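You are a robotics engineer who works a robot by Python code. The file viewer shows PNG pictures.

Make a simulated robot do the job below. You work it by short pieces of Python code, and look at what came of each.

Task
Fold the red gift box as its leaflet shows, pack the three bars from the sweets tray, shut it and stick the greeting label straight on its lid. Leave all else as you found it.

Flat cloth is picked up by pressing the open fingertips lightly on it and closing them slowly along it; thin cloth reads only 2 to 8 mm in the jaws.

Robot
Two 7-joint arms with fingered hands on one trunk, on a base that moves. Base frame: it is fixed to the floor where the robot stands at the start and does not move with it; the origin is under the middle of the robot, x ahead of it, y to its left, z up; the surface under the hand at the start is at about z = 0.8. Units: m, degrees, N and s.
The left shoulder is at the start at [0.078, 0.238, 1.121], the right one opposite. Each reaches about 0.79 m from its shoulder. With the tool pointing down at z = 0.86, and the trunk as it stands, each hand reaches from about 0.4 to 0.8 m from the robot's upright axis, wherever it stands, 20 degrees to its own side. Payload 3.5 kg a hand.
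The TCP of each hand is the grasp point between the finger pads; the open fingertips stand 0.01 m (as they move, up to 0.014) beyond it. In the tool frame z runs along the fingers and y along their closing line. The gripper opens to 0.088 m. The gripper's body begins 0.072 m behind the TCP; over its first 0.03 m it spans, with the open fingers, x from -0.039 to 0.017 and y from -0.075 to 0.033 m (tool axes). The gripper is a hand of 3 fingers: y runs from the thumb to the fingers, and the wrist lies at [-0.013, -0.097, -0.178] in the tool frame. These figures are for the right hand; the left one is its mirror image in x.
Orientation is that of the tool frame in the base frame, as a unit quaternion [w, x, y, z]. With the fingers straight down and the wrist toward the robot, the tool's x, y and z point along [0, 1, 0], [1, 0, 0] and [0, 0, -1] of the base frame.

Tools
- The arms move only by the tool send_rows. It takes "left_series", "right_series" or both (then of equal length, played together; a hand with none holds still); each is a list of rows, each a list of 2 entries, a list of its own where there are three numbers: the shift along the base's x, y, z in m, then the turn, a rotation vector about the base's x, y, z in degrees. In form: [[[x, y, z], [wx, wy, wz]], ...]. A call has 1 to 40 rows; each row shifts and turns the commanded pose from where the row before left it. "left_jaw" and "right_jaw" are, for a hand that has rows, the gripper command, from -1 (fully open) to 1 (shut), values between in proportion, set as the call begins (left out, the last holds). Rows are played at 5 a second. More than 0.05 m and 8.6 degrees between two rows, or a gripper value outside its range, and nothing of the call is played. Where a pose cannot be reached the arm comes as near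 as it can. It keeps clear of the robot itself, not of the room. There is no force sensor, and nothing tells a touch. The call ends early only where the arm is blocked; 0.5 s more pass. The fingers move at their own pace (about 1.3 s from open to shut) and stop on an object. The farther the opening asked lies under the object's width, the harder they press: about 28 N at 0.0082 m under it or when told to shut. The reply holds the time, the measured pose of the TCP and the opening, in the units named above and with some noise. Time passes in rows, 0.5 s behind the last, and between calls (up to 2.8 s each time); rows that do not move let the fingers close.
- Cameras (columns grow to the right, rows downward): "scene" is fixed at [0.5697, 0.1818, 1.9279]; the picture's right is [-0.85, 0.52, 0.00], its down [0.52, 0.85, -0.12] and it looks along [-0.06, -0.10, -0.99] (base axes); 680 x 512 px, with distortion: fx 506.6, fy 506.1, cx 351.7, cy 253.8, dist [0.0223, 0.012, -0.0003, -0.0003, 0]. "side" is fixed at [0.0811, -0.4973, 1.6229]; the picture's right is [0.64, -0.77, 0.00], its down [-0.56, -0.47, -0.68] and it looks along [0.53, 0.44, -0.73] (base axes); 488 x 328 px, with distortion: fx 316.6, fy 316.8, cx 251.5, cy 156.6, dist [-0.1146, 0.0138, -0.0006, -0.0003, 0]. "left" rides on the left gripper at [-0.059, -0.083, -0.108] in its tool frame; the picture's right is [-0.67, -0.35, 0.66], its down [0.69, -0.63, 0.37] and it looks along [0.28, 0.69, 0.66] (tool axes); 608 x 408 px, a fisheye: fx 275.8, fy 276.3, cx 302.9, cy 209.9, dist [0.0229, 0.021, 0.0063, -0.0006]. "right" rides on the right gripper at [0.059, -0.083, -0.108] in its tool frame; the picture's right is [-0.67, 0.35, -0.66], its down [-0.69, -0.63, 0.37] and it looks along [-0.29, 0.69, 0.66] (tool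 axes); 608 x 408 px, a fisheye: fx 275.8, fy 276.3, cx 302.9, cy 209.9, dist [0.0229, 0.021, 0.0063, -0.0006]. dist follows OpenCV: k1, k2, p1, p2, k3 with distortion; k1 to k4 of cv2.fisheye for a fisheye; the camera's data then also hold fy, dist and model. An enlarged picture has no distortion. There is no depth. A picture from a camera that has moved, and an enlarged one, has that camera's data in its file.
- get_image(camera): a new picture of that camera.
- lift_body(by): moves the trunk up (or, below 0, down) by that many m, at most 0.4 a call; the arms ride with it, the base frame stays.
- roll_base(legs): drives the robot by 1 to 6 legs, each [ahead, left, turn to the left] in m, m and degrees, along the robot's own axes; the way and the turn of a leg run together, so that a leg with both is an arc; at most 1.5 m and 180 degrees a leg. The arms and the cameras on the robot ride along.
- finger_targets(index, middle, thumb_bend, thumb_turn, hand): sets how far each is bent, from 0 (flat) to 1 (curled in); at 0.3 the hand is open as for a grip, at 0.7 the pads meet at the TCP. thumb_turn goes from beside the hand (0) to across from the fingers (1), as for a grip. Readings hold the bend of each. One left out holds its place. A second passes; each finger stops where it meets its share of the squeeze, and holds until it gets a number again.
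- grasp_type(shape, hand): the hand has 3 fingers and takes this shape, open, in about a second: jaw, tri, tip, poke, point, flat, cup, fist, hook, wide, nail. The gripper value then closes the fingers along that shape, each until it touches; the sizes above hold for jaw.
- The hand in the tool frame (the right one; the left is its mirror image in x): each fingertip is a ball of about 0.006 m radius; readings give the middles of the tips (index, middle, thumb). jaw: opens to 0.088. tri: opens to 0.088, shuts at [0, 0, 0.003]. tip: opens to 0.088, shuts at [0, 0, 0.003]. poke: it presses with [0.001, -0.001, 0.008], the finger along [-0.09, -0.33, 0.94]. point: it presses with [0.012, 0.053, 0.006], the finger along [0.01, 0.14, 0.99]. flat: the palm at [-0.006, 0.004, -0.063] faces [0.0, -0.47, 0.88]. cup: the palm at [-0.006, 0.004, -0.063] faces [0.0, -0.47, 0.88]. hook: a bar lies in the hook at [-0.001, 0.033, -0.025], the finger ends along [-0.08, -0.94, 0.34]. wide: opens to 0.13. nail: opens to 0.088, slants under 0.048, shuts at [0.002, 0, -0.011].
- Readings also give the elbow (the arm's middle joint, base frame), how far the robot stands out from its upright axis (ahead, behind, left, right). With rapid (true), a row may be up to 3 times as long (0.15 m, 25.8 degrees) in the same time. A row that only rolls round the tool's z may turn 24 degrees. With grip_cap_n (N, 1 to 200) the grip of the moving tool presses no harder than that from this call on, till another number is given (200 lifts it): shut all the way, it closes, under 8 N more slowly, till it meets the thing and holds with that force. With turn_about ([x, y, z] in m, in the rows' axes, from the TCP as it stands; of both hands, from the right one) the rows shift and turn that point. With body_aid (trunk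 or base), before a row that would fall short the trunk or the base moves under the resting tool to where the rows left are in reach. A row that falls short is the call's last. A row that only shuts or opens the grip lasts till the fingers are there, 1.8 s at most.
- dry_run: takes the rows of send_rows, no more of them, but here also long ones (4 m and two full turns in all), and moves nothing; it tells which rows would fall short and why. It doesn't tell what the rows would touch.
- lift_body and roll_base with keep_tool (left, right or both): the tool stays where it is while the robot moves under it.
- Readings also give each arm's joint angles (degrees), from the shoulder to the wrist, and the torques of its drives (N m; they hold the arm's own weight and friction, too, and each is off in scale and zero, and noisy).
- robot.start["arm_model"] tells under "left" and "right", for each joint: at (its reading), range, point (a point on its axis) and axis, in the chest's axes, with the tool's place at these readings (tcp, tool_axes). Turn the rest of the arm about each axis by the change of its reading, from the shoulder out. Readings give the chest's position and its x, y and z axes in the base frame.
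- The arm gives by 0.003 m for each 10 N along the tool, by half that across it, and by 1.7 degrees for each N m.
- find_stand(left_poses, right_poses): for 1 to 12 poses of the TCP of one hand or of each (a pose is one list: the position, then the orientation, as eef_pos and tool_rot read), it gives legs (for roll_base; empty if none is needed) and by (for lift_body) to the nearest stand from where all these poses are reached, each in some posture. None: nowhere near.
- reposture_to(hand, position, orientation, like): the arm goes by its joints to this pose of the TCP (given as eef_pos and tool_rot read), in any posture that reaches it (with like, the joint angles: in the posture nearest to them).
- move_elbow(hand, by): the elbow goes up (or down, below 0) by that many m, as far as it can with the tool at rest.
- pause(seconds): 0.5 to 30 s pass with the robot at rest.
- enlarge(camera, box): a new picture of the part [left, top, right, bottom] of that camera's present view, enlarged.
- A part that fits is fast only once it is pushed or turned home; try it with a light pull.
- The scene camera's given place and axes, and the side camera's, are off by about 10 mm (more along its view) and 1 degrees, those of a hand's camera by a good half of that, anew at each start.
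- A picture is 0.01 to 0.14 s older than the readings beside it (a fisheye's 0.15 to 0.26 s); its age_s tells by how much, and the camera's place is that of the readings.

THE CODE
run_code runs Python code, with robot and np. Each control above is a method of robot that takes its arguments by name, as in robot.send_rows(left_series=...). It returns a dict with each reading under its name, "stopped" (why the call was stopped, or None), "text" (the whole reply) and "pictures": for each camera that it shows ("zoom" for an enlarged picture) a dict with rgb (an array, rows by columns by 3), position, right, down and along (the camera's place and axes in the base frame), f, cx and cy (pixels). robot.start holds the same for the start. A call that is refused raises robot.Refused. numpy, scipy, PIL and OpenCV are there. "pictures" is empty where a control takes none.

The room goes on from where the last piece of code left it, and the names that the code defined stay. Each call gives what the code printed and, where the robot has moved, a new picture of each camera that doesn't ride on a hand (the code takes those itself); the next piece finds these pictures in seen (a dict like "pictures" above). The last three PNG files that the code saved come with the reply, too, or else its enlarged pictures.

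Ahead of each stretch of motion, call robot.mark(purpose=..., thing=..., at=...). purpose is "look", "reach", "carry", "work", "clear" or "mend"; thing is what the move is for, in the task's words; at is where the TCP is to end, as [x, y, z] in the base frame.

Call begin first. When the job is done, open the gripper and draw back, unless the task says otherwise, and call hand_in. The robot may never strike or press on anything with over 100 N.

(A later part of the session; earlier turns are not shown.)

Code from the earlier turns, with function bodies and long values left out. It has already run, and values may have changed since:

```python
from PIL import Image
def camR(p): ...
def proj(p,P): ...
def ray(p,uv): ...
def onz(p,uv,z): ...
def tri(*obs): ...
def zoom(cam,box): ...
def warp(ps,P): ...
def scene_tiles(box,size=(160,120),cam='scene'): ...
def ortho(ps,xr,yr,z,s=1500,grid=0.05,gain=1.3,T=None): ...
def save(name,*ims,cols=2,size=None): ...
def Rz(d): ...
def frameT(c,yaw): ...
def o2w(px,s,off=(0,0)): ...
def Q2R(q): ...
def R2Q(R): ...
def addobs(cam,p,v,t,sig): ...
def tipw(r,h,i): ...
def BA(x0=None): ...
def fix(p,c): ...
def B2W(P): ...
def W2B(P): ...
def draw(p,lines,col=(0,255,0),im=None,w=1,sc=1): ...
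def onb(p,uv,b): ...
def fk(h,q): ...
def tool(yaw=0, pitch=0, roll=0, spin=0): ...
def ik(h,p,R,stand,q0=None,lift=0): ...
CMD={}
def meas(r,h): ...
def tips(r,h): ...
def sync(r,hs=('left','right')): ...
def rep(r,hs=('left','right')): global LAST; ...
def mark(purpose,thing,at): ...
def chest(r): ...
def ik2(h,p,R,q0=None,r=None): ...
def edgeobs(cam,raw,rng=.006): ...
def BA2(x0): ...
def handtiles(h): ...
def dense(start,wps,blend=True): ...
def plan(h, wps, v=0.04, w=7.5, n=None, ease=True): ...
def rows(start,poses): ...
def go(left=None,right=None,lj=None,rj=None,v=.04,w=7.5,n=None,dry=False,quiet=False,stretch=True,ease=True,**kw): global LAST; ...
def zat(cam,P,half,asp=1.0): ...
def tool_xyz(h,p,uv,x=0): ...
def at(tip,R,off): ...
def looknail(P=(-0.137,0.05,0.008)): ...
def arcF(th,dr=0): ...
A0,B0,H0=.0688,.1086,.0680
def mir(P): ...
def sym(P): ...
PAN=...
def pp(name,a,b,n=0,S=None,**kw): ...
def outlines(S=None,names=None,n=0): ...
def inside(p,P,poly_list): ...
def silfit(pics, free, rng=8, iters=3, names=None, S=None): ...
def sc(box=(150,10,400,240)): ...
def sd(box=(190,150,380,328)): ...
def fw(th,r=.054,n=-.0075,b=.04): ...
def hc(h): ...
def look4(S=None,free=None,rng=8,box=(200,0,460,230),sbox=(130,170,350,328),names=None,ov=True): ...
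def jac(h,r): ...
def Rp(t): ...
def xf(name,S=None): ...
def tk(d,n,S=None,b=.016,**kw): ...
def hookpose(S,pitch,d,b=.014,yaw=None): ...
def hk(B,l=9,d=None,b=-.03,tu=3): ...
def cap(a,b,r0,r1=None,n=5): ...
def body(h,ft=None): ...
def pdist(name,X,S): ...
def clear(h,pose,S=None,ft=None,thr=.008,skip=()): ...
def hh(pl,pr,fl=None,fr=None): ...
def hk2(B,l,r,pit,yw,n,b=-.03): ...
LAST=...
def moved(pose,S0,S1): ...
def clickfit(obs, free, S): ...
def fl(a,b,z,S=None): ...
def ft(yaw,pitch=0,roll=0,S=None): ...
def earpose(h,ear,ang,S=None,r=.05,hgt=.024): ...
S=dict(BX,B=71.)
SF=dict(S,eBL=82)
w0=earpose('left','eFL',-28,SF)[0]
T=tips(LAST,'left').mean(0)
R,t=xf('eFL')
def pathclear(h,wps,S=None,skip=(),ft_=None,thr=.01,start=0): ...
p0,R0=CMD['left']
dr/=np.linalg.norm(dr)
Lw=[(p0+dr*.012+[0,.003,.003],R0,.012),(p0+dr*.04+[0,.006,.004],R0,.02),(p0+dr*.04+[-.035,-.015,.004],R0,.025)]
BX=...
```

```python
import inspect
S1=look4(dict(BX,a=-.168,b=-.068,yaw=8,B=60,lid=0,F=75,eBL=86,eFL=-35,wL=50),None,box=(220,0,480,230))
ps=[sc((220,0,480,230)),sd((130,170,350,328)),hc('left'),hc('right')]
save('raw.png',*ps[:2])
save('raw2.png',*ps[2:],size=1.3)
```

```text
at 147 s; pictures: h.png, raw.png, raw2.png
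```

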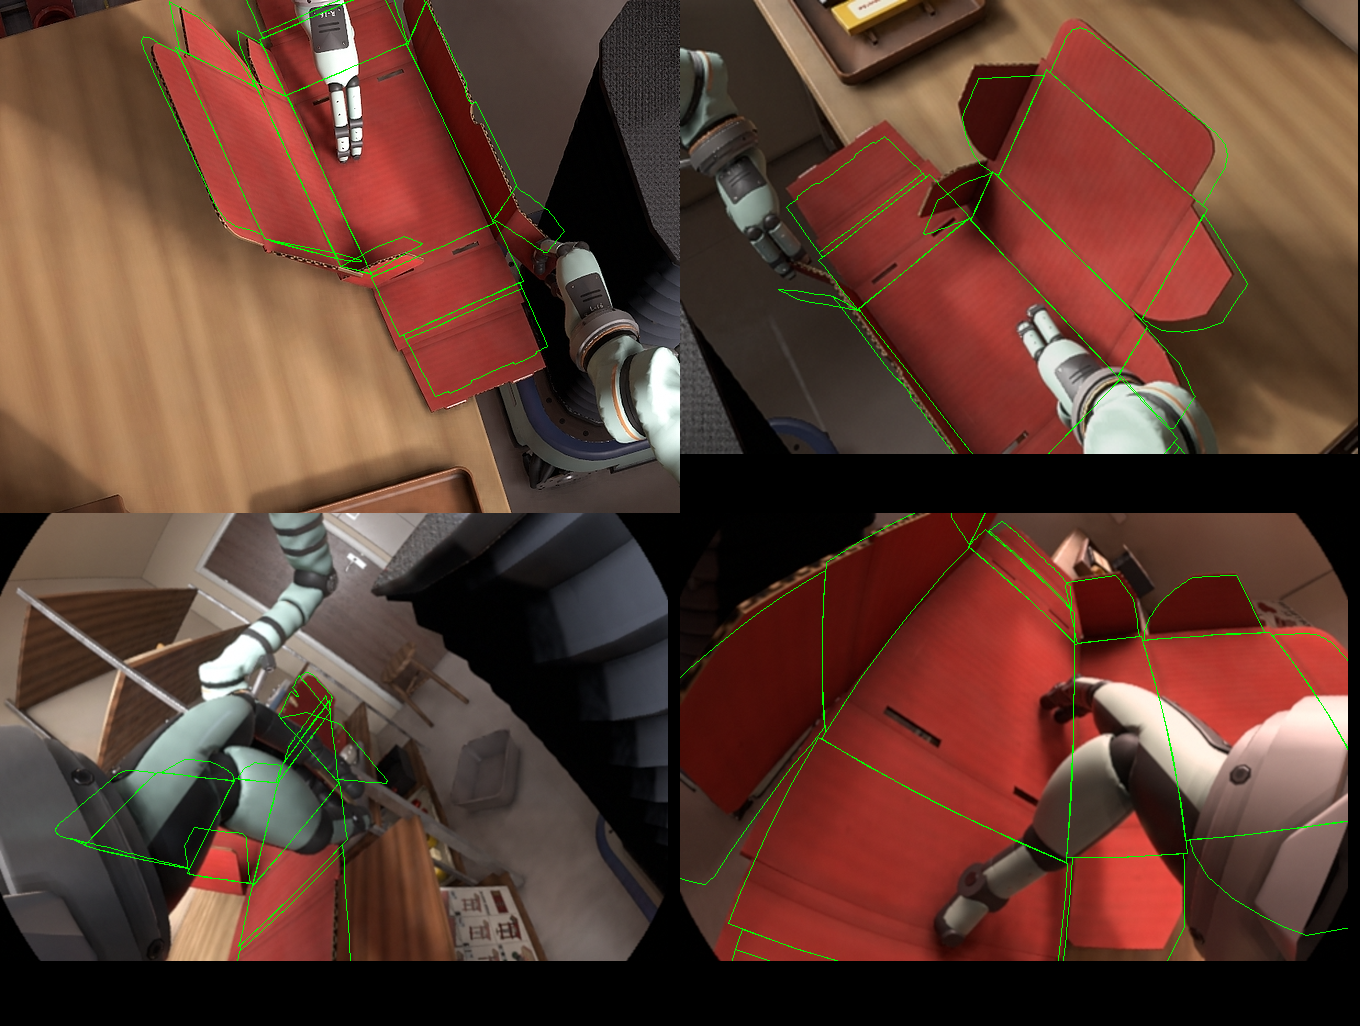

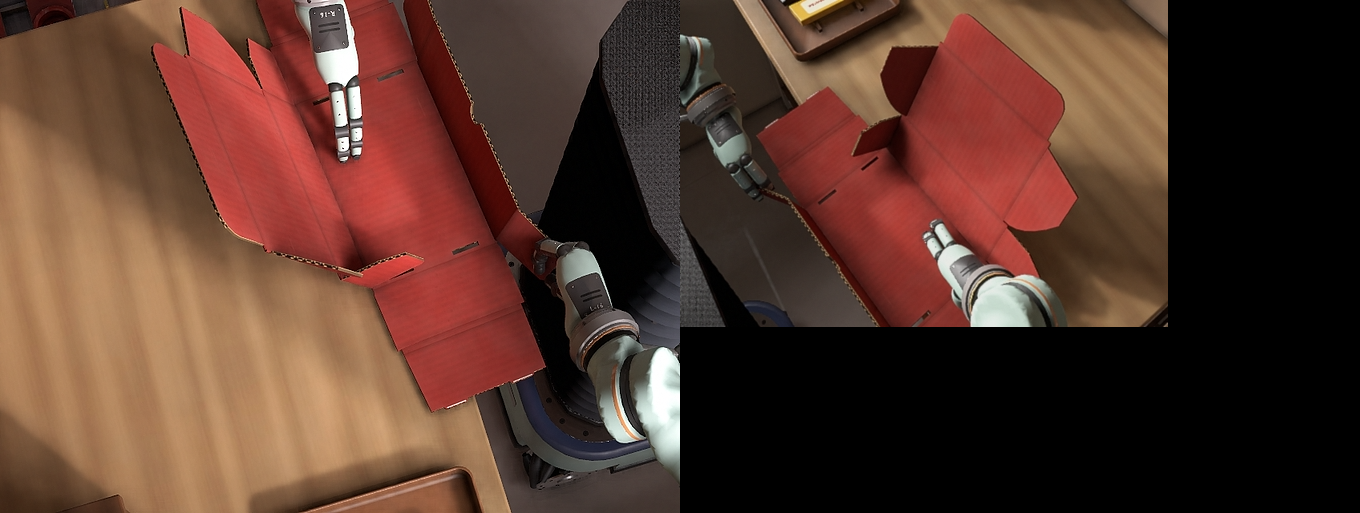

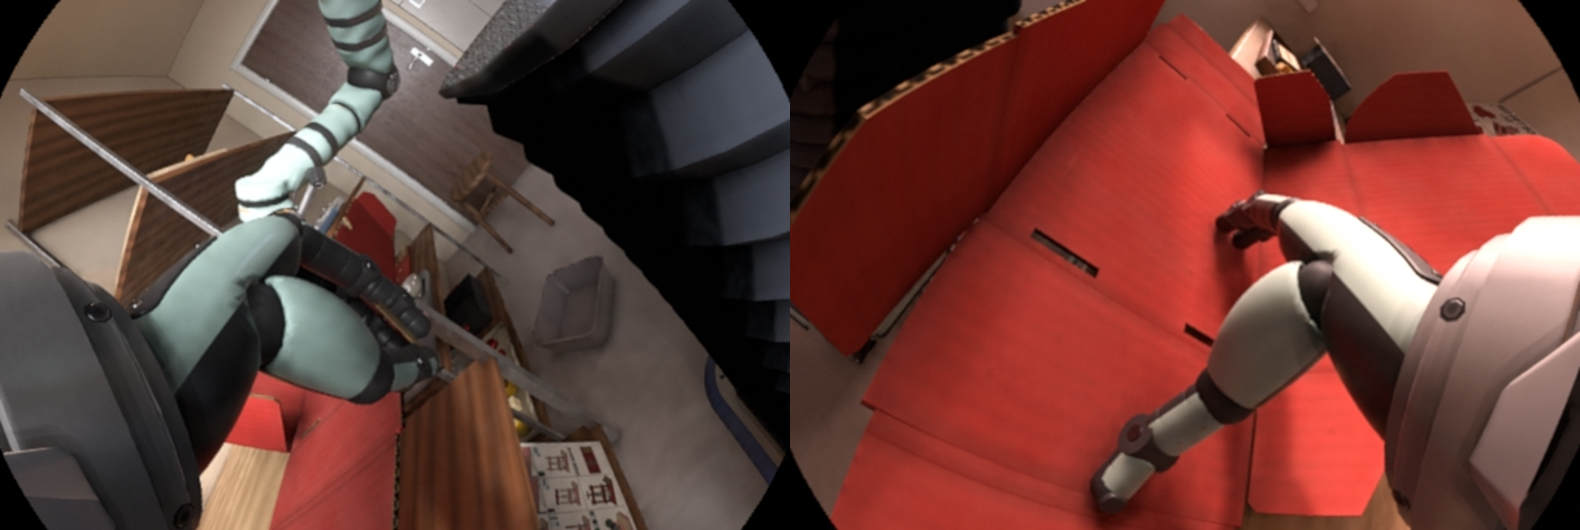

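```python
S1=look4(dict(BX,a=-.166,b=-.056,yaw=7,B=60,lid=0,F=75,eBL=86,eFL=-45,wL=50),['a','b','yaw','B','F','eBL','eFL','wL','lid'],rng=12,box=(220,0,480,230))
P=np.array([-.28,.10,.03])
z1=zat('scene',P,35); z2=zat('side',P,30)
save('raw.png',z1,z2)
print(tips(LAST,'left'))
print(LAST['text'])
```

```text
386 pts, med mm 1.16 {'a': -0.1678, 'b': -0.0513, 'yaw': 5.716, 'B': 63.6727, 'F': 77.8864, 'eBL': 82.8647, 'eFL': -47.4554, 'wL': 49.251, 'lid': -3.5584}
[[-0.2909  0.0926  0.0176]
 [-0.2755  0.0948  0.0181]
 [-0.2866  0.1087  0.0111]]
time_s: 147.1
left_eef_pos: [0.1903, -0.0805, 0.8172]
left_tool_rot: [0.246, 0.965, -0.088, 0.024]
left_width: 0.0027
left_shape: jaw
left_bend: [0.69, 0.7, 0.68, 1.0]
left_fingertips: [[-0.0054, 0.0073, 0.0029], [0.0101, 0.0062, 0.0033], [-0.0002, -0.0098, 0.0017]]
left_joint angles: [15.5, 61.9, -41.7, 135.4, 91.8, -34.7, -38.8]
left_joint torques: [0.84, 6.95, -0.32, 3.32, 0.73, -1.46, 0.27]
left_elbow: [0.1341, 0.3627, 0.9586]
right_eef_pos: [0.2706, -0.3621, 0.796]
right_tool_rot: [0.006, 0.19, 0.982, 0.008]
right_width: 0.1293
right_shape: wide
right_bend: [0.13, 0.14, 0.0, 1.0]
right_fingertips: [[0.0043, 0.0705, -0.0118], [-0.0088, 0.0719, -0.0124], [-0.0001, -0.0709, -0.0136]]
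right_joint angles: [34.6, 53.8, -32.0, 109.1, 104.9, -78.4, -20.0]
right_joint torques: [3.78, 6.49, 3.73, 0.18, -1.7, -0.77, -0.19]
right_elbow: [-0.0187, -0.5794, 0.9564]
left joints allow a turn about the tool's z of: [200.0, -40.0]
trunk travel left (down, up): [-0.2, 0.255]
robot x, y, heading: [-0.1063, -0.0857, -14.5]
stands out: [0.487, 0.265, 0.563, 0.533]
chest position: [-0.0847, -0.091, 1.1221]
chest axes: [[0.9535, -0.2479, -0.1716], [0.2516, 0.9678, -0.0006], [0.1662, -0.0426, 0.9852]]
at 147 s; pictures: h.png, raw.png
```

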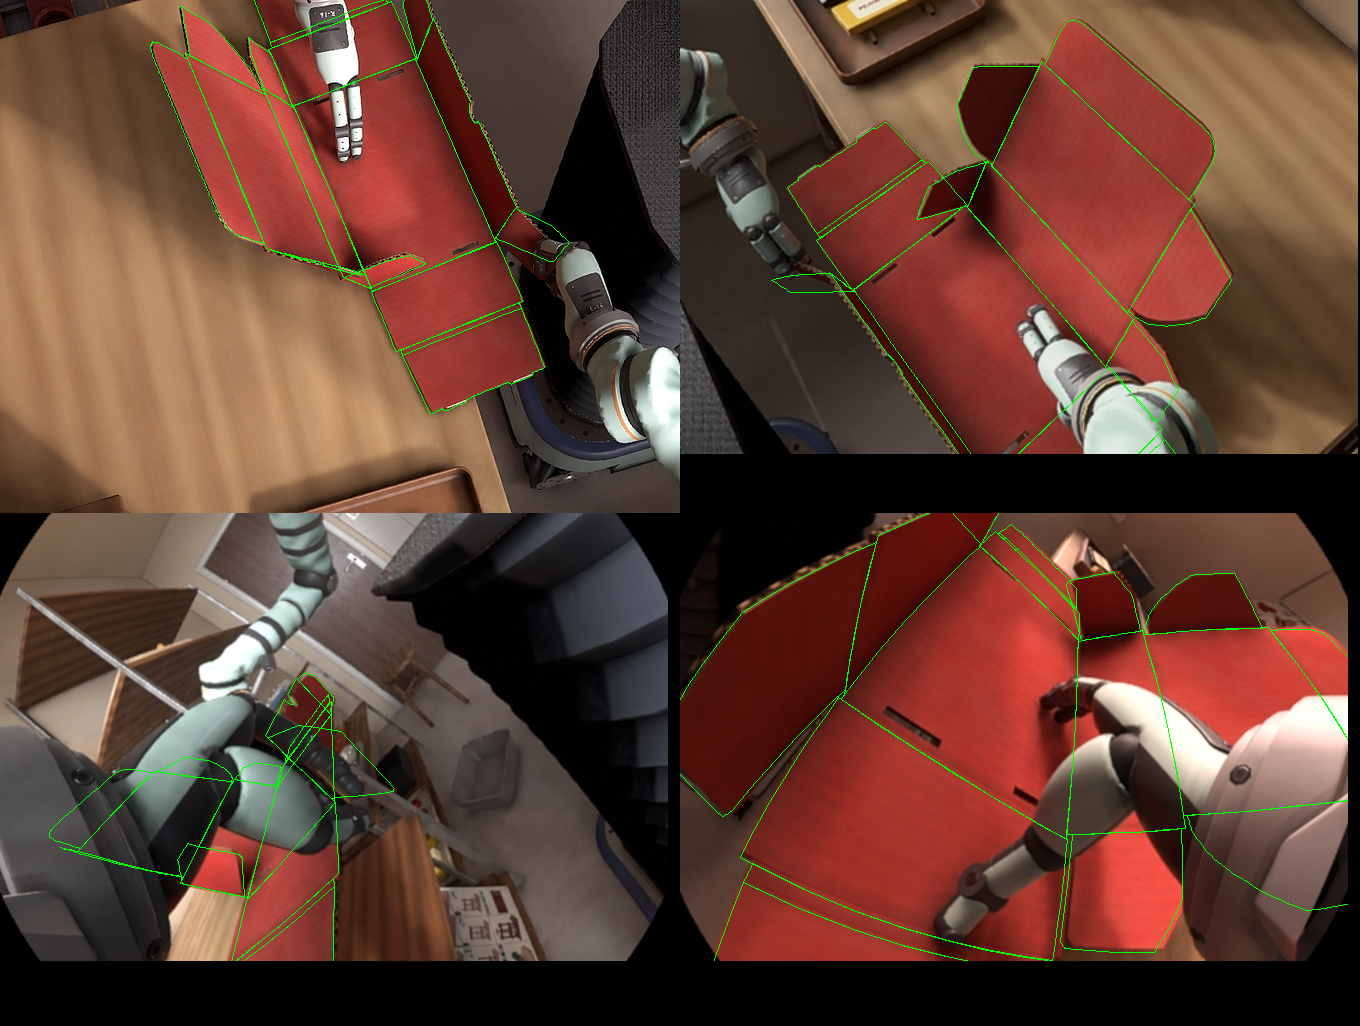

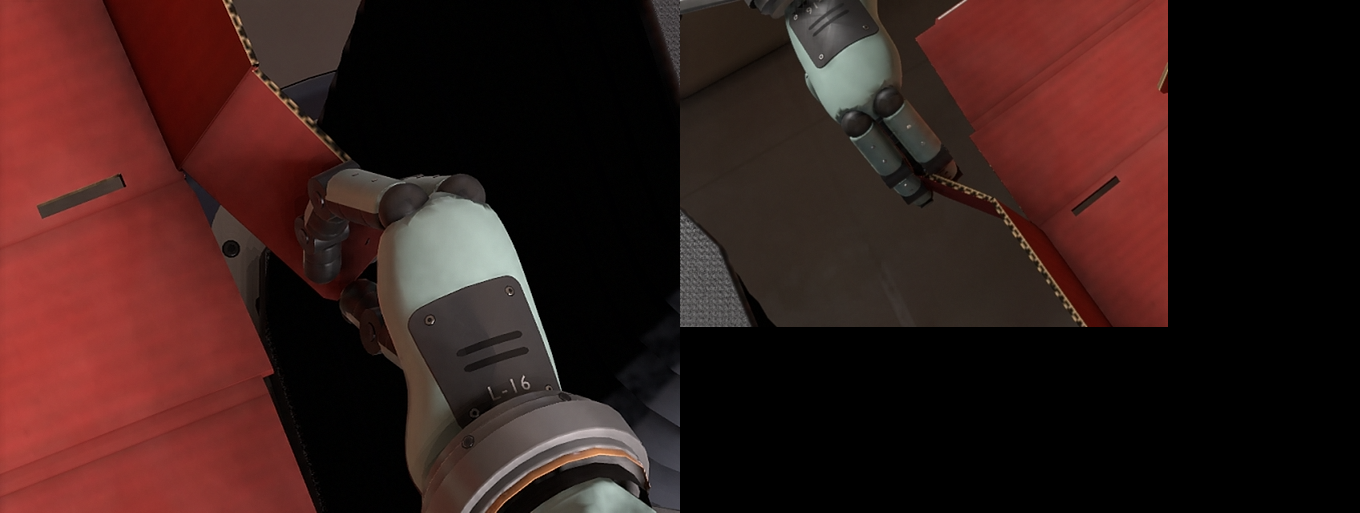

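```python
BX=dict(S1,eFL=-37,lid=-2,B=63)
mark('mend','front-left corner flap of the gift box',CMD['left'][0])
r=robot.finger_targets(index=0.05,hand='left'); LAST=r
rep(r); print(r['left_bend'],r['left_fingertips'],r['left_joint torques'])
P=np.array([-.28,.09,.03])
z1=zat('scene',P,40); z2=zat('side',P,30)
save('raw.png',z1,z2,hc('left'),hc('right'))
```

```text
t 148.4 stopped None
  left p [-0.291   0.101   0.0161] err mm [-2.  -0.8  1. ] deg [ 0.  -0.4 -0.2] w 0.0551 bend [0.2, 0.67, 0.68, 1.0] 
    tips [[-0.2947, 0.0483, 0.0463], [-0.2837, 0.0928, 0.0165], [-0.2906, 0.1069, 0.0108]] 
    q [15.9, 61.8, -42.2, 134.9, 93.8, -35.4, -39.9] tq [4.71, 5.44, 3.63, 3.56, 0.36, 0.3, 0.1] elbow [-0.45  0.51  0.16]
  right p [-0.1371 -0.1517 -0.0035] err mm [0.4 0.7 4.5] deg [-0.2 -0.5 -0.1] w 0.1292 bend [0.13, 0.16, 0.0, 1.0] 
    tips [[-0.1327, -0.0814, 0.0097], [-0.1183, -0.0823, 0.0084], [-0.146, -0.2223, 0.0087]] 
    q [34.5, 53.7, -31.9, 108.9, 105.0, -78.3, -20.2] tq [4.39, 5.79, 3.21, 1.47, -0.89, -0.71, -0.14] elbow [-0.36 -0.44  0.16]
[0.2, 0.67, 0.68, 1.0] [[-0.0057, 0.0605, -0.0026], [0.0066, 0.0077, 0.0042], [0.0005, -0.0077, 0.002]] [4.71, 5.44, 3.63, 3.56, 0.36, 0.3, 0.1]
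at 149 s; pictures: scene, side, raw.png
```

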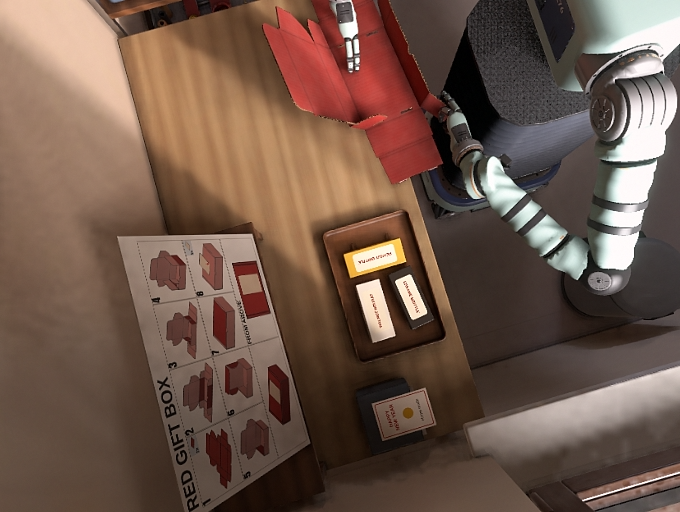

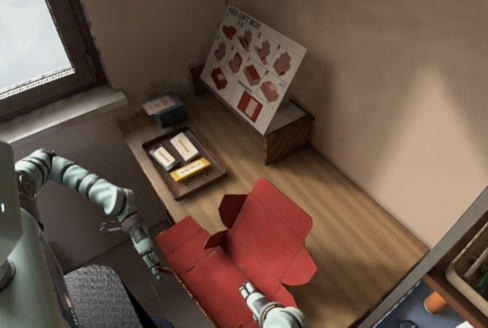

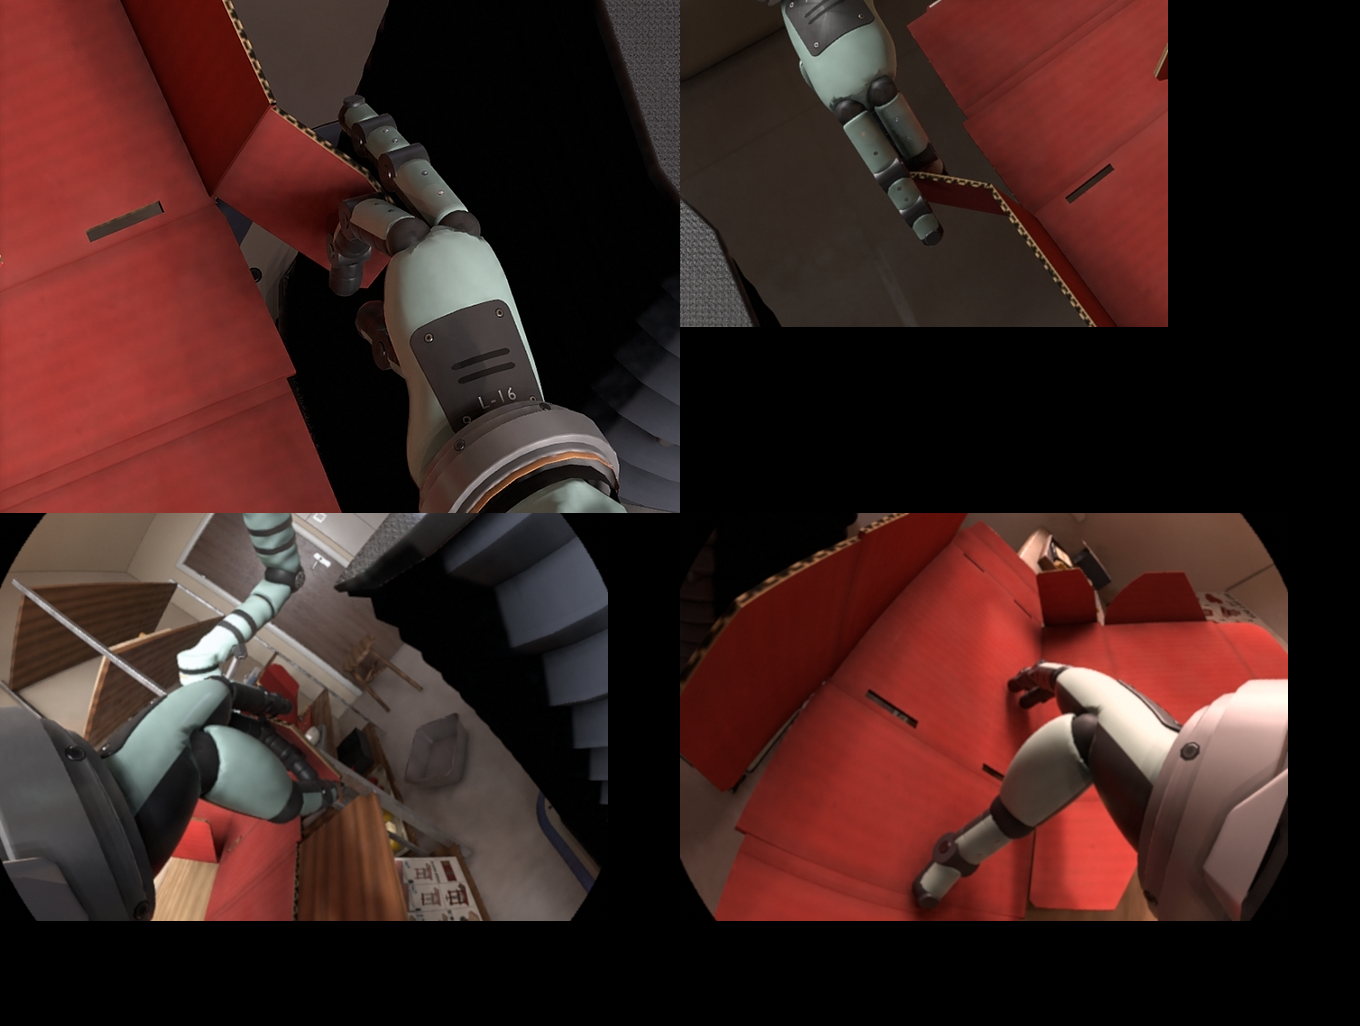

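```python
R=CMD['left'][1]
mark('mend','front-left corner flap of the gift box',[-.325,.16,.024])
go(left=[([-.286,.135,.02],R),([-.292,.168,.024],R),([-.325,.165,.024],R)],v=.018)
BX=look4(dict(BX,eFL=-25),['a','b','yaw','B','F','eBL','eFL','wL','lid'],rng=12,box=(220,0,480,230))
```

```text
t 150.5 stopped None
  left p [-0.3244  0.1626  0.0253] err mm [ 0.6 -2.4  1.3] deg [ 0.1 -0.2 -0.2] w 0.0699 bend [0.06, 0.66, 0.69, 1.0] 
    tips [[-0.3316, 0.1012, 0.0708], [-0.3168, 0.1537, 0.0264], [-0.324, 0.1685, 0.02]] 
    q [-1.3, 73.8, -29.1, 138.8, 116.5, -33.8, -64.7] tq [2.66, 7.03, 3.6, 3.01, 0.36, 0.13, 0.06] elbow [-0.51  0.55  0.22]
411 pts, med mm 0.76 {'a': -0.168, 'b': -0.0533, 'yaw': 6.321, 'B': 59.7923, 'F': 76.3223, 'eBL': 86.4815, 'eFL': -16.534, 'wL': 50.0966, 'lid': -1.3881}
at 150 s; pictures: scene, side, h.png
```

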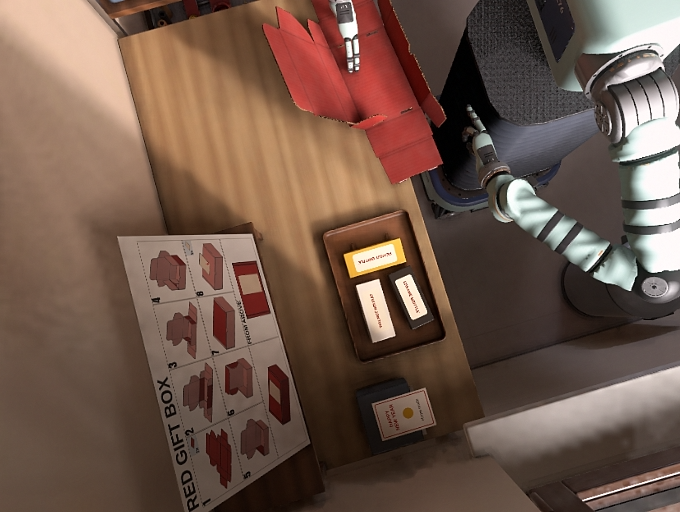

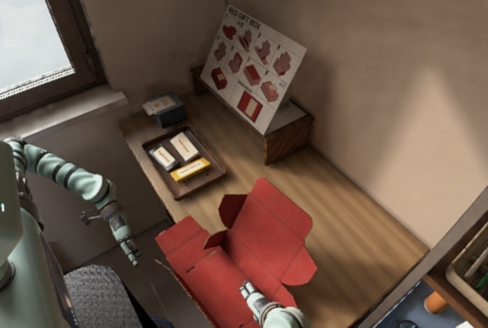

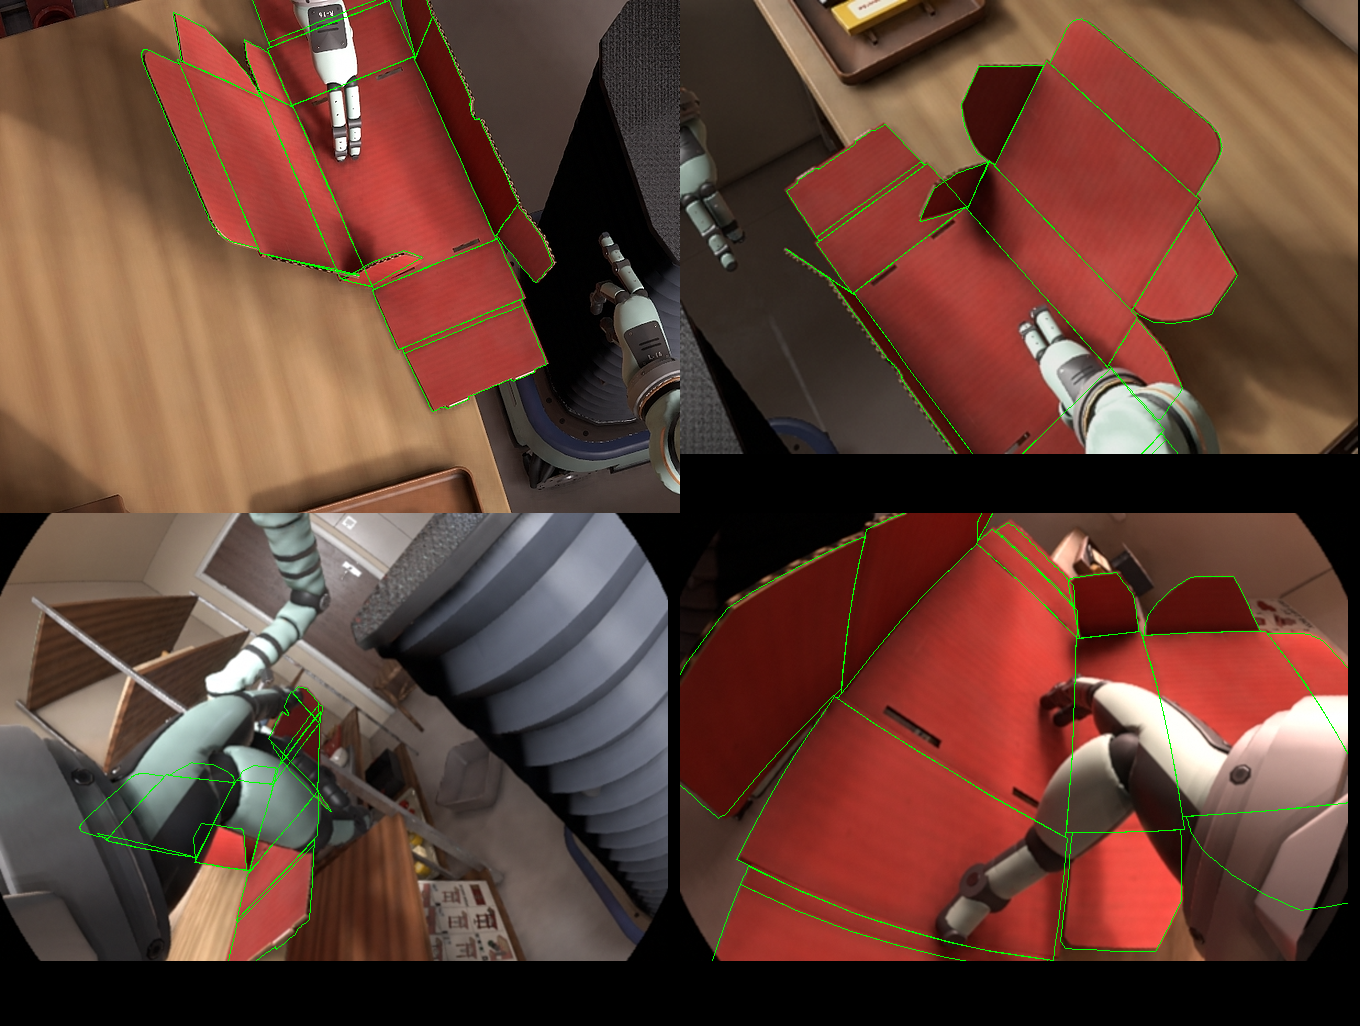

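```python
for ang in [-17,0,30,60,90,120,150,172]:
    ps,S=earpose('left','eFL',ang)
    print(ang,ps[0].round(3),clear('left',ps,S,ft=[[-0.005,0.006,0.003],[0.009,0.006,0.003],[0,-0.007,0.003]],thr=.012), hh(ps,CMD['right']))
```

```text
-17 [-0.29   0.082  0.017] thumb-eFL:10 f1-eFL:-7 (np.float64(0.176), 'f0-f0')
0 [-0.277  0.091  0.02 ] f0-eFL:12 f1-eFL:-8 (np.float64(0.174), 'f0-f0')
30 [-0.251  0.097  0.027] thumb-oL:12 f0-eFL:2 f1-eFL:-7 (np.float64(0.164), 'f0-f0')
60 [-0.225  0.087  0.033] f0-eFL:-6 f1-eFL:-7 (np.float64(0.145), 'f0-f0')
90 [-0.207  0.063  0.037] thumb-eFL:12 f0-eFL:-8 f1-eFL:-3 (np.float64(0.119), 'f0-f0')
120 [-0.202  0.039  0.037] f0-eFL:-5 f1-eFL:8 (np.float64(0.097), 'f0-f0')
150 [-0.21   0.014  0.035] f0-eFL:1 (np.float64(0.084), 'f0-f0')
172 [-0.224 -0.     0.031] thumb-eFL:11 f0-eFL:5 (np.float64(0.085), 'f0-f0')
at 150 s; pictures: none, as the robot has not moved
```

```python
p0,S=earpose('left','eFL',-17,hgt=.027)
mark('reach','front-left corner flap of the gift box',p0[0])
go(left=[(p0[0]+[-.03,0.0,0],p0[1])],right=[(CMD['right'][0]+[0,0,-.003],CMD['right'][1])],lj=.93,v=.016,quiet=True)
W=[earpose('left','eFL',a,hgt=.026)[0] for a in (-17,0,20,40,60,75)]
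mark('work','front-left corner flap of the gift box',W[-1][0])
go(left=W,v=.014)
rep(LAST,['right'])
BX=look4(dict(BX,eFL=80),['a','b','yaw','B','F','eFL','lid'],rng=12,box=(220,0,480,230))
```

```text
t 154.8 stopped None
  left p [-0.2135  0.0735  0.0369] err mm [ 1.  -2.9 -0.3] deg [-0.2 -0.  -0.4] w 0.0051 bend [0.7, 0.66, 0.68, 1.0] 
    tips [[-0.2165, 0.0641, 0.0379], [-0.2021, 0.0653, 0.0384], [-0.2146, 0.0789, 0.0319]] 
    q [19.5, 44.7, -30.4, 127.3, 89.4, -53.5, -19.9] tq [5.76, 4.32, 4.29, 3.9, 0.19, 0.59, 0.05] elbow [-0.43  0.45  0.1 ]
t 154.8 stopped None
  right p [-0.137  -0.1518 -0.0051] err mm [0.5 0.5 5.9] deg [-0.2 -0.7 -0.4] w 0.1297 bend [0.13, 0.15, 0.0, 1.0] 
    tips [[-0.1323, -0.0816, 0.0081], [-0.1191, -0.0822, 0.0081], [-0.147, -0.2216, 0.0059]] 
    q [34.5, 53.7, -31.8, 108.9, 104.8, -78.3, -20.2] tq [1.6, 4.67, 0.47, 1.36, -0.69, -0.99, -0.05] elbow [-0.36 -0.43  0.16]
342 pts, med mm 0.81 {'a': -0.1677, 'b': -0.0535, 'yaw': 6.3379, 'B': 59.9712, 'F': 82.6943, 'eFL': 92.2422, 'lid': -1.5973}
at 155 s; pictures: scene, side, h.png
```

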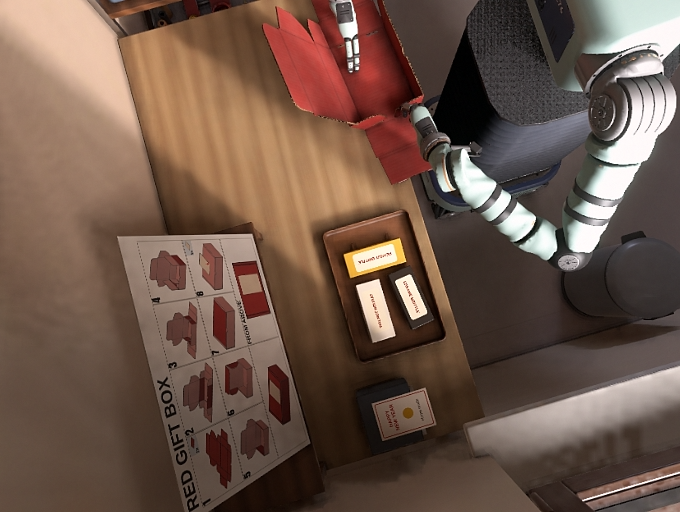

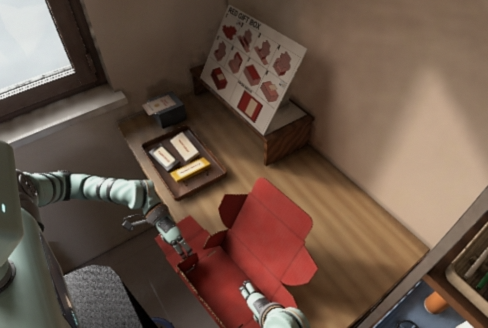

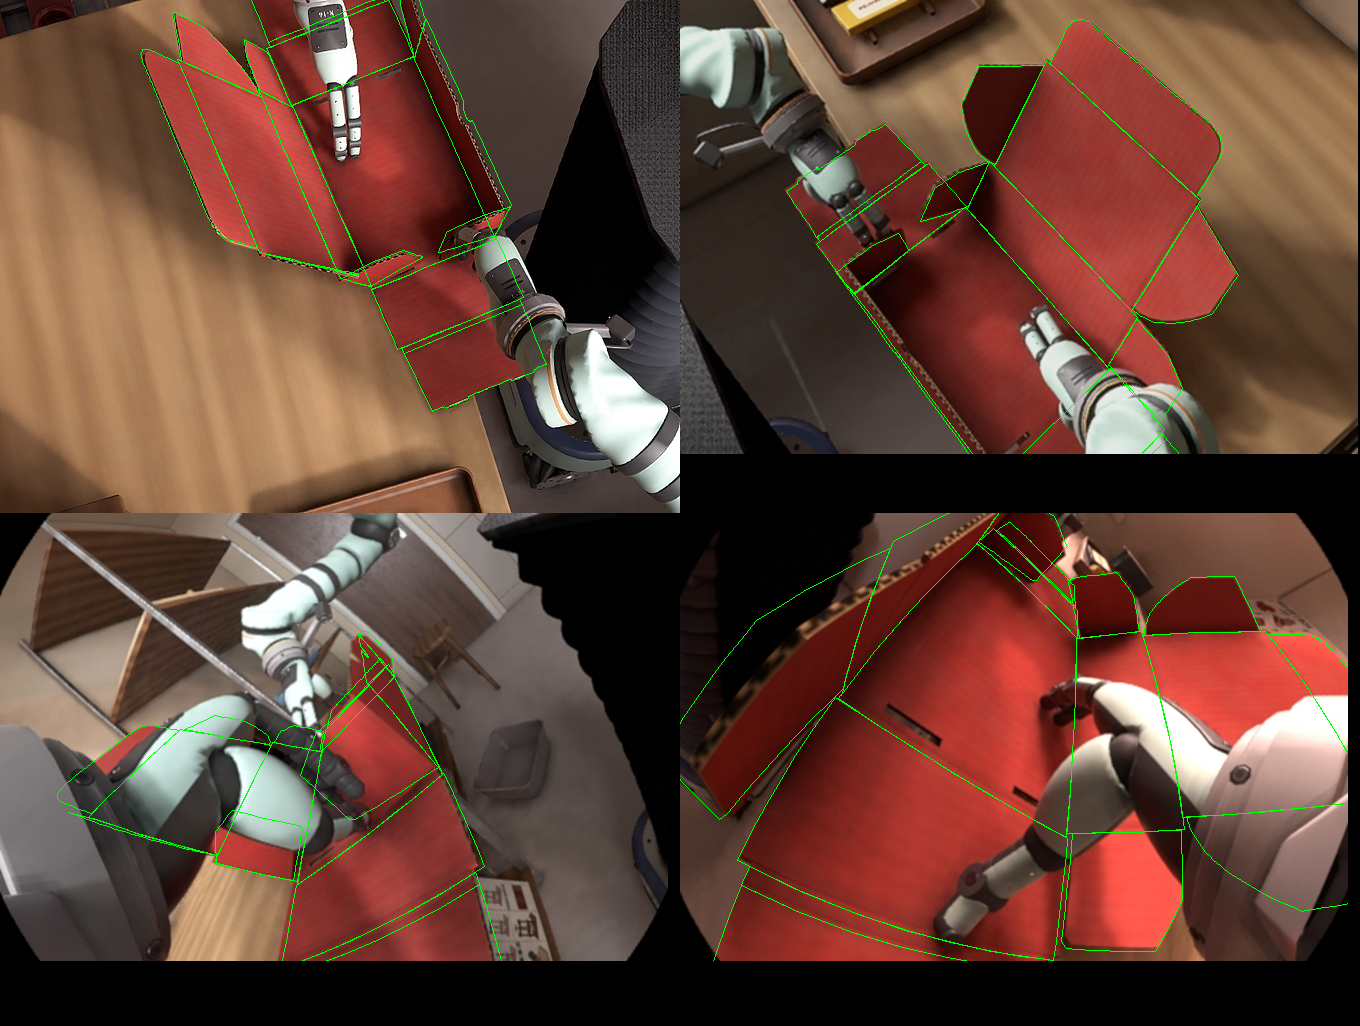

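```python
BX['F']=80
FTC=[[-0.005,0.006,0.003],[0.009,0.006,0.003],[0,-0.007,0.003]]
for ang in [90,120,150,170,180]:
    ps,S=earpose('left','eFL',ang,r=.047)
    print(ang,ps[0].round(3),clear('left',ps,dict(S,eFL=min(ang,172)),ft=FTC,thr=.012), hh(ps,CMD['right']))
S=dict(BX,eFL=88,F=78)
for a,b,z,pit in [(-.02,.04,.025,18),(0.005,.035,.025,10),(.02,.04,.02,3)]:
    ps=(fl(a,b,z),ft(-90,pit)); print(a,b,clear('left',ps,S,ft=FTC,thr=.015),hh(ps,CMD['right']))
FTO=[[-0.005,0.042,0.003],[0.009,0.043,0.003],[0,-0.043,0.002]]
for a,b,yw,pit in [(.015,.045,-90,0),(.015,.04,-90,0),(.02,.04,-80,0),(.02,.04,-100,0),(.015,.03,-90,0)]:
    ps=(fl(a,b,.009),ft(yw,pit)); print(a,b,yw,clear('left',ps,S,ft=FTO,thr=.015,skip=('floor',)))
```

```text
90 [-0.207  0.063  0.033] thumb-eFL:12 f0-eFL:-8 f1-eFL:-6 (np.float64(0.142), 'f1-f0')
120 [-0.203  0.04   0.034] f0-eFL:-6 f1-eFL:6 (np.float64(0.12), 'f1-f0')
150 [-0.209  0.017  0.032] f0-eFL:-1 (np.float64(0.102), 'f1-f0')
170 [-0.221  0.004  0.03 ] thumb-eFL:11 f0-eFL:4 (np.float64(0.097), 'f1-f0')
180 [-0.228 -0.001  0.028] thumb-F:10 thumb-eFL:4 f0-F:6 f0-eFL:-2 (np.float64(0.098), 'f1-f0')
-0.02 0.04 thumb-floor:11 thumb-eFL:3 (np.float64(0.066), 'f1-f0')
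0.005 0.035 thumb-floor:12 f0-floor:14 f1-floor:14 (np.float64(0.05), 'f1-f0')
0.02 0.04 thumb-floor:8 f0-floor:8 f1-floor:8 (np.float64(0.047), 'f1-f0')
0.015 0.045 -90 thumb-eBL:10 thumb-oL:14
0.015 0.04 -90 
0.02 0.04 -80 
0.02 0.04 -100 wrist-wL:13 thumb-eBL:15
0.015 0.03 -90
at 155 s; pictures: none, as the robot has not moved
```

```python
W=[earpose('left','eFL',a,r=.047)[0] for a in (90,110,130,150,165,177)]
mark('work','front-left corner flap of the gift box',W[-1][0])
go(left=W+[(W[-1][0],W[-1][1])],v=.012)
print(LAST['left_joint torques'])
Pp=(fl(.02,.04,.024),ft(-88,3))
mark('clear','front-left corner flap of the gift box',Pp[0])
go(left=[(fl(-.02,.045,.027),ft(-90,16)),(fl(.005,.038,.026),ft(-89,8)),Pp],v=.016)
BX=look4(dict(BX,eFL=88,F=78),['a','b','yaw','B','F','eFL','eBL','lid'],rng=12,box=(220,0,480,230))
```

```text
t 157.0 stopped None
  left p [-0.2236 -0.0007  0.0291] err mm [ 2.2 -0.7  0.2] deg [-0.  -0.2 -0.3] w 0.0038 bend [0.69, 0.68, 0.68, 1.0] 
    tips [[-0.2279, -0.0096, 0.0293], [-0.2141, -0.0082, 0.0267], [-0.2239, 0.0061, 0.0248]] 
    q [35.5, 35.0, -43.4, 120.5, 86.1, -64.8, -4.7] tq [7.7, 2.13, 4.22, 3.6, 0.38, 0.46, 0.02] elbow [-0.35  0.4   0.09]
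[7.7, 2.13, 4.22, 3.6, 0.38, 0.46, 0.02]
t 158.7 stopped None
  left p [-0.1518 -0.0141  0.0228] err mm [ 0.4 -2.5 -1.2] deg [-0.2 -0.2 -0.2] w 0.0041 bend [0.69, 0.68, 0.68, 1.0] 
    tips [[-0.1558, -0.0225, 0.0199], [-0.1417, -0.0201, 0.0187], [-0.1524, -0.0064, 0.0207]] 
    q [53.5, 29.9, -49.7, 106.6, 84.1, -77.7, 9.8] tq [10.54, 2.56, 5.29, 3.14, 0.05, 0.34, 0.08] elbow [-0.27  0.35  0.14]
341 pts, med mm 0.83 {'a': -0.1682, 'b': -0.0537, 'yaw': 6.3314, 'B': 60.287, 'F': 78.374, 'eFL': 82.8065, 'eBL': 81.4097, 'lid': -2.2391}
at 159 s; pictures: scene, side, h.png
```

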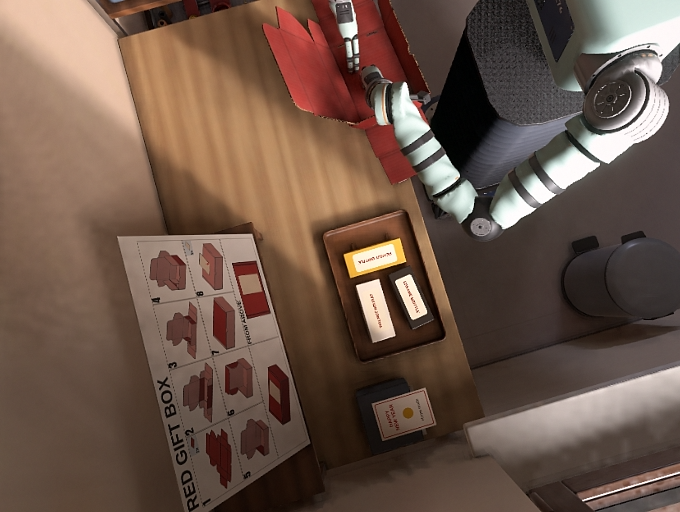

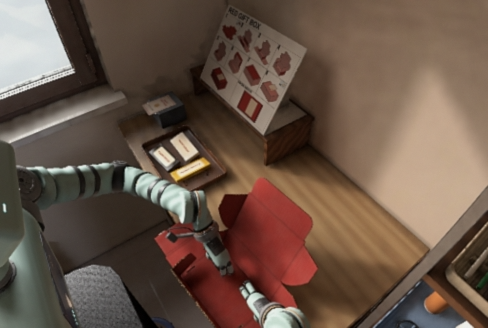

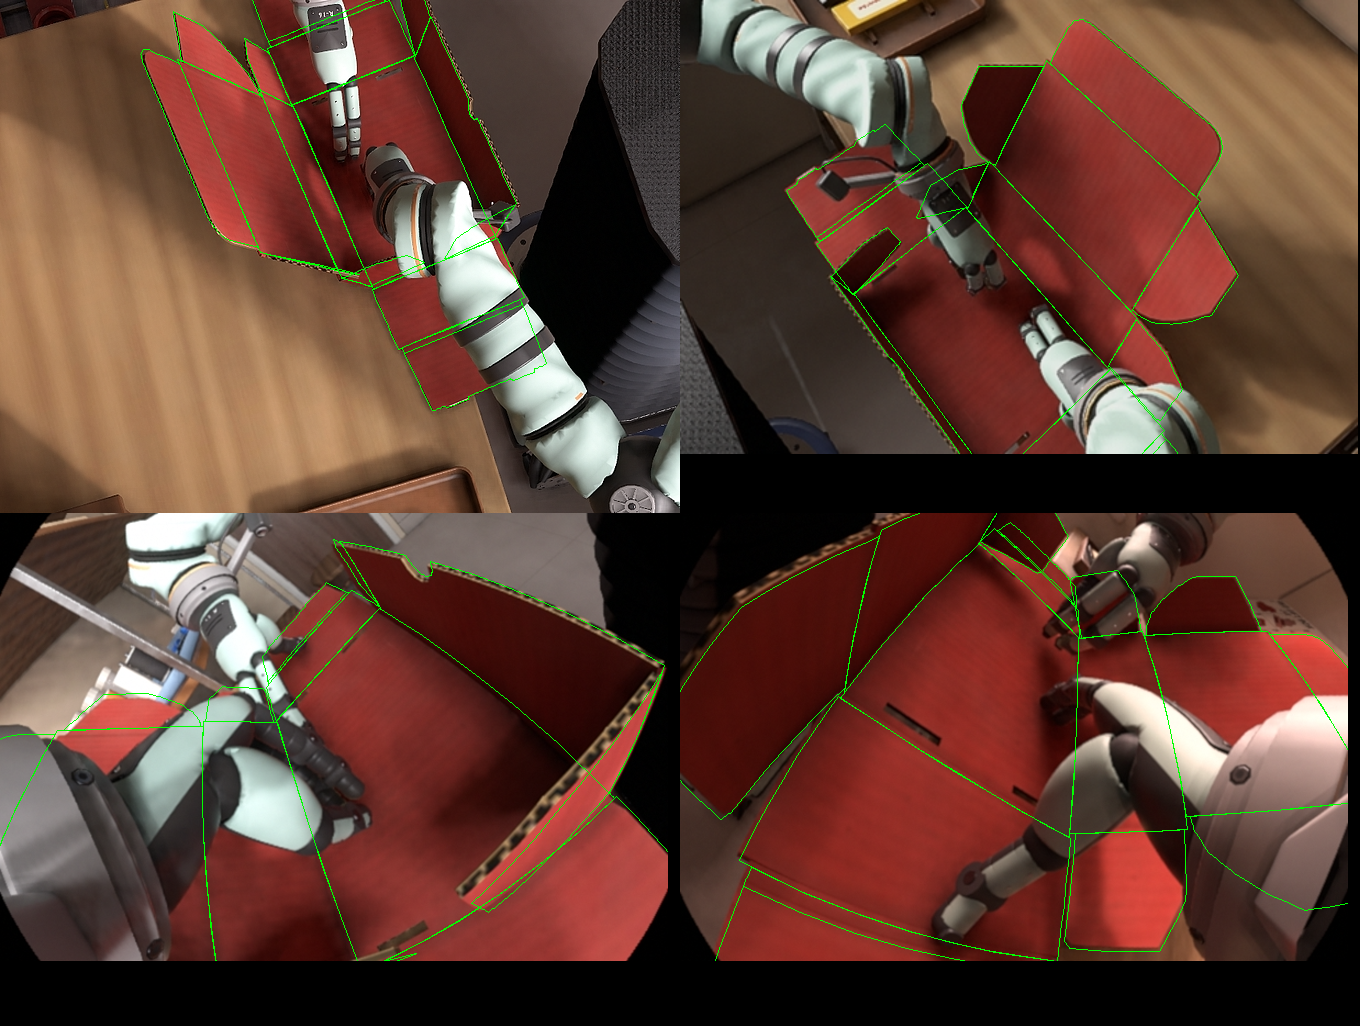

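```python
BX['eBL']=84
FTR=[[0.005,0.006,0.003],[-0.009,0.006,0.003],[0,-0.007,0.003]]
LP=(fl(.015,.043,.009),ft(-88,0))
def earR(ang,S=None,r=.05,hgt=.024,n=None):
    S=dict(S or BX,eBR=ang); n=n or np.interp(ang,[0,45,90,135,160],[.02,.02,.0165,.019,.019])
    p=pp('eBR',A0+hgt,-(.1056+r),-n,S=S); p[2]=max(p[2],.018)
    yw,pit,ro=np.interp(ang,[0,50,100,160],[60,70,76,74]),np.interp(ang,[0,60,100,160],[42,38,32,22]),np.interp(ang,[0,60,120,160],[0,-2,-8,-10])
    return (p,tool(S['yaw']+yw,pit,ro)),S
def shelfd(h,pose,ft_=None):
    o=[]
    for k,(c,r) in body(h,ft_).items():
        X=c@pose[1].T+pose[0]; o.append((np.linalg.norm(np.maximum(np.array([-.02,0,0])-X,0)[:,:1]*[1]+0,axis=1)**2+np.maximum(X[:,1]+.32,0)**2)**.5-r)
    return round(float(np.concatenate(o).min()),3)
for Bw in (60,70):
  print('B',Bw)
  for ang in [0,20,45,70,90,120,150,172]:
    ps,S=earR(ang,dict(BX,B=Bw))
    print(ang,ps[0].round(3),clear('right',ps,S,ft=FTR,thr=.012),shelfd('right',ps,FTR),hh(LP,ps))
p0,S=earR(0)
A=[(fl(.01,-.15,.045),ft(76,12)),(fl(.03,-.225,.05),ft(62,30)),(fl(.09,-.235,.035),ft(52,40)),(fl(.125,-.215,.022),ft(52,42)),(fl(.125,-.165,.018),ft(57,42)),p0]
pathclear('right',A,ft_=FTR,skip=('floor',))
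for x in A: print(shelfd('right',x,FTR))
go(right=A+[earR(a)[0] for a in (20,45,70,90,120,150,172)],dry=True)
```

```text
B 60
0 [-0.053 -0.198  0.018] thumb-eBR:3 thumb-oR:10 thumb-sR:10 thumb-iR:10 f0-eBR:-6 f1-eBR:5 0.037 (np.float64(0.144), 'f1-f0')
20 [-0.069 -0.203  0.021] thumb-oR:8 thumb-sR:8 thumb-iR:8 f0-eBR:-6 f1-eBR:5 0.044 (np.float64(0.136), 'f1-f0')
45 [-0.089 -0.201  0.033] f0-eBR:-6 f1-eBR:6 0.053 (np.float64(0.123), 'f1-f0')
70 [-0.108 -0.188  0.043] f0-eBR:-6 f1-eBR:3 0.064 (np.float64(0.102), 'palm-f0')
90 [-0.117 -0.171  0.047] f0-eBR:-3 f1-eBR:1 0.069 (np.float64(0.079), 'palm-f0')
120 [-0.122 -0.146  0.048] f0-eBR:5 f1-eBR:3 0.078 (np.float64(0.049), 'palm-f0')
150 [-0.116 -0.12   0.043] f0-eBR:9 f1-eBR:2 0.084 (np.float64(0.028), 'f1-f0')
172 [-0.104 -0.106  0.035] thumb-eBR:10 f1-B:10 f1-eBR:2 0.081 (np.float64(0.027), 'f1-f0')
B 70
0 [-0.056 -0.198  0.018] thumb-eBR:4 thumb-oR:9 thumb-sR:8 thumb-iR:8 f0-eBR:-7 f1-eBR:11 0.039 (np.float64(0.142), 'f1-f0')
20 [-0.072 -0.204  0.023] thumb-oR:9 thumb-sR:10 thumb-iR:10 f0-eBR:-8 f1-eBR:11 0.047 (np.float64(0.134), 'f1-f0')
45 [-0.094 -0.202  0.031] f0-eBR:-8 f1-eBR:9 0.058 (np.float64(0.121), 'f1-f0')
70 [-0.114 -0.188  0.038] f0-eBR:-8 f1-eBR:5 0.071 (np.float64(0.1), 'f1-f0')
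90 [-0.125 -0.172  0.041] f0-eBR:-3 f1-eBR:0 0.076 (np.float64(0.077), 'palm-f0')
120 [-0.13  -0.146  0.042] f0-eBR:5 f1-eBR:1 0.086 (np.float64(0.047), 'palm-f0')
150 [-0.122 -0.121  0.038] f0-eBR:10 f1-eBR:1 0.09 (np.float64(0.024), 'f1-f0')
172 [-0.109 -0.106  0.033] thumb-eBR:11 f1-B:9 f1-eBR:2 0.086 (np.float64(0.022), 'f1-f0')
right 43 steps: thumb-oR:-6@2 thumb-table:-6@0 f0-oR:-5@2 f0-table:-6@0 f1-oR:-5@2 f1-table:-6@0 palm-shelf:8@32 f0-eBR:-6@41 thumb-eBR:3@42 thumb-sR:10@42 thumb-iR:9@42 f1-eBR:5@42
0.075
0.083
0.03
0.008
0.016
0.037
16 rows: every row is in reach
at 159 s; pictures: scene, side
```

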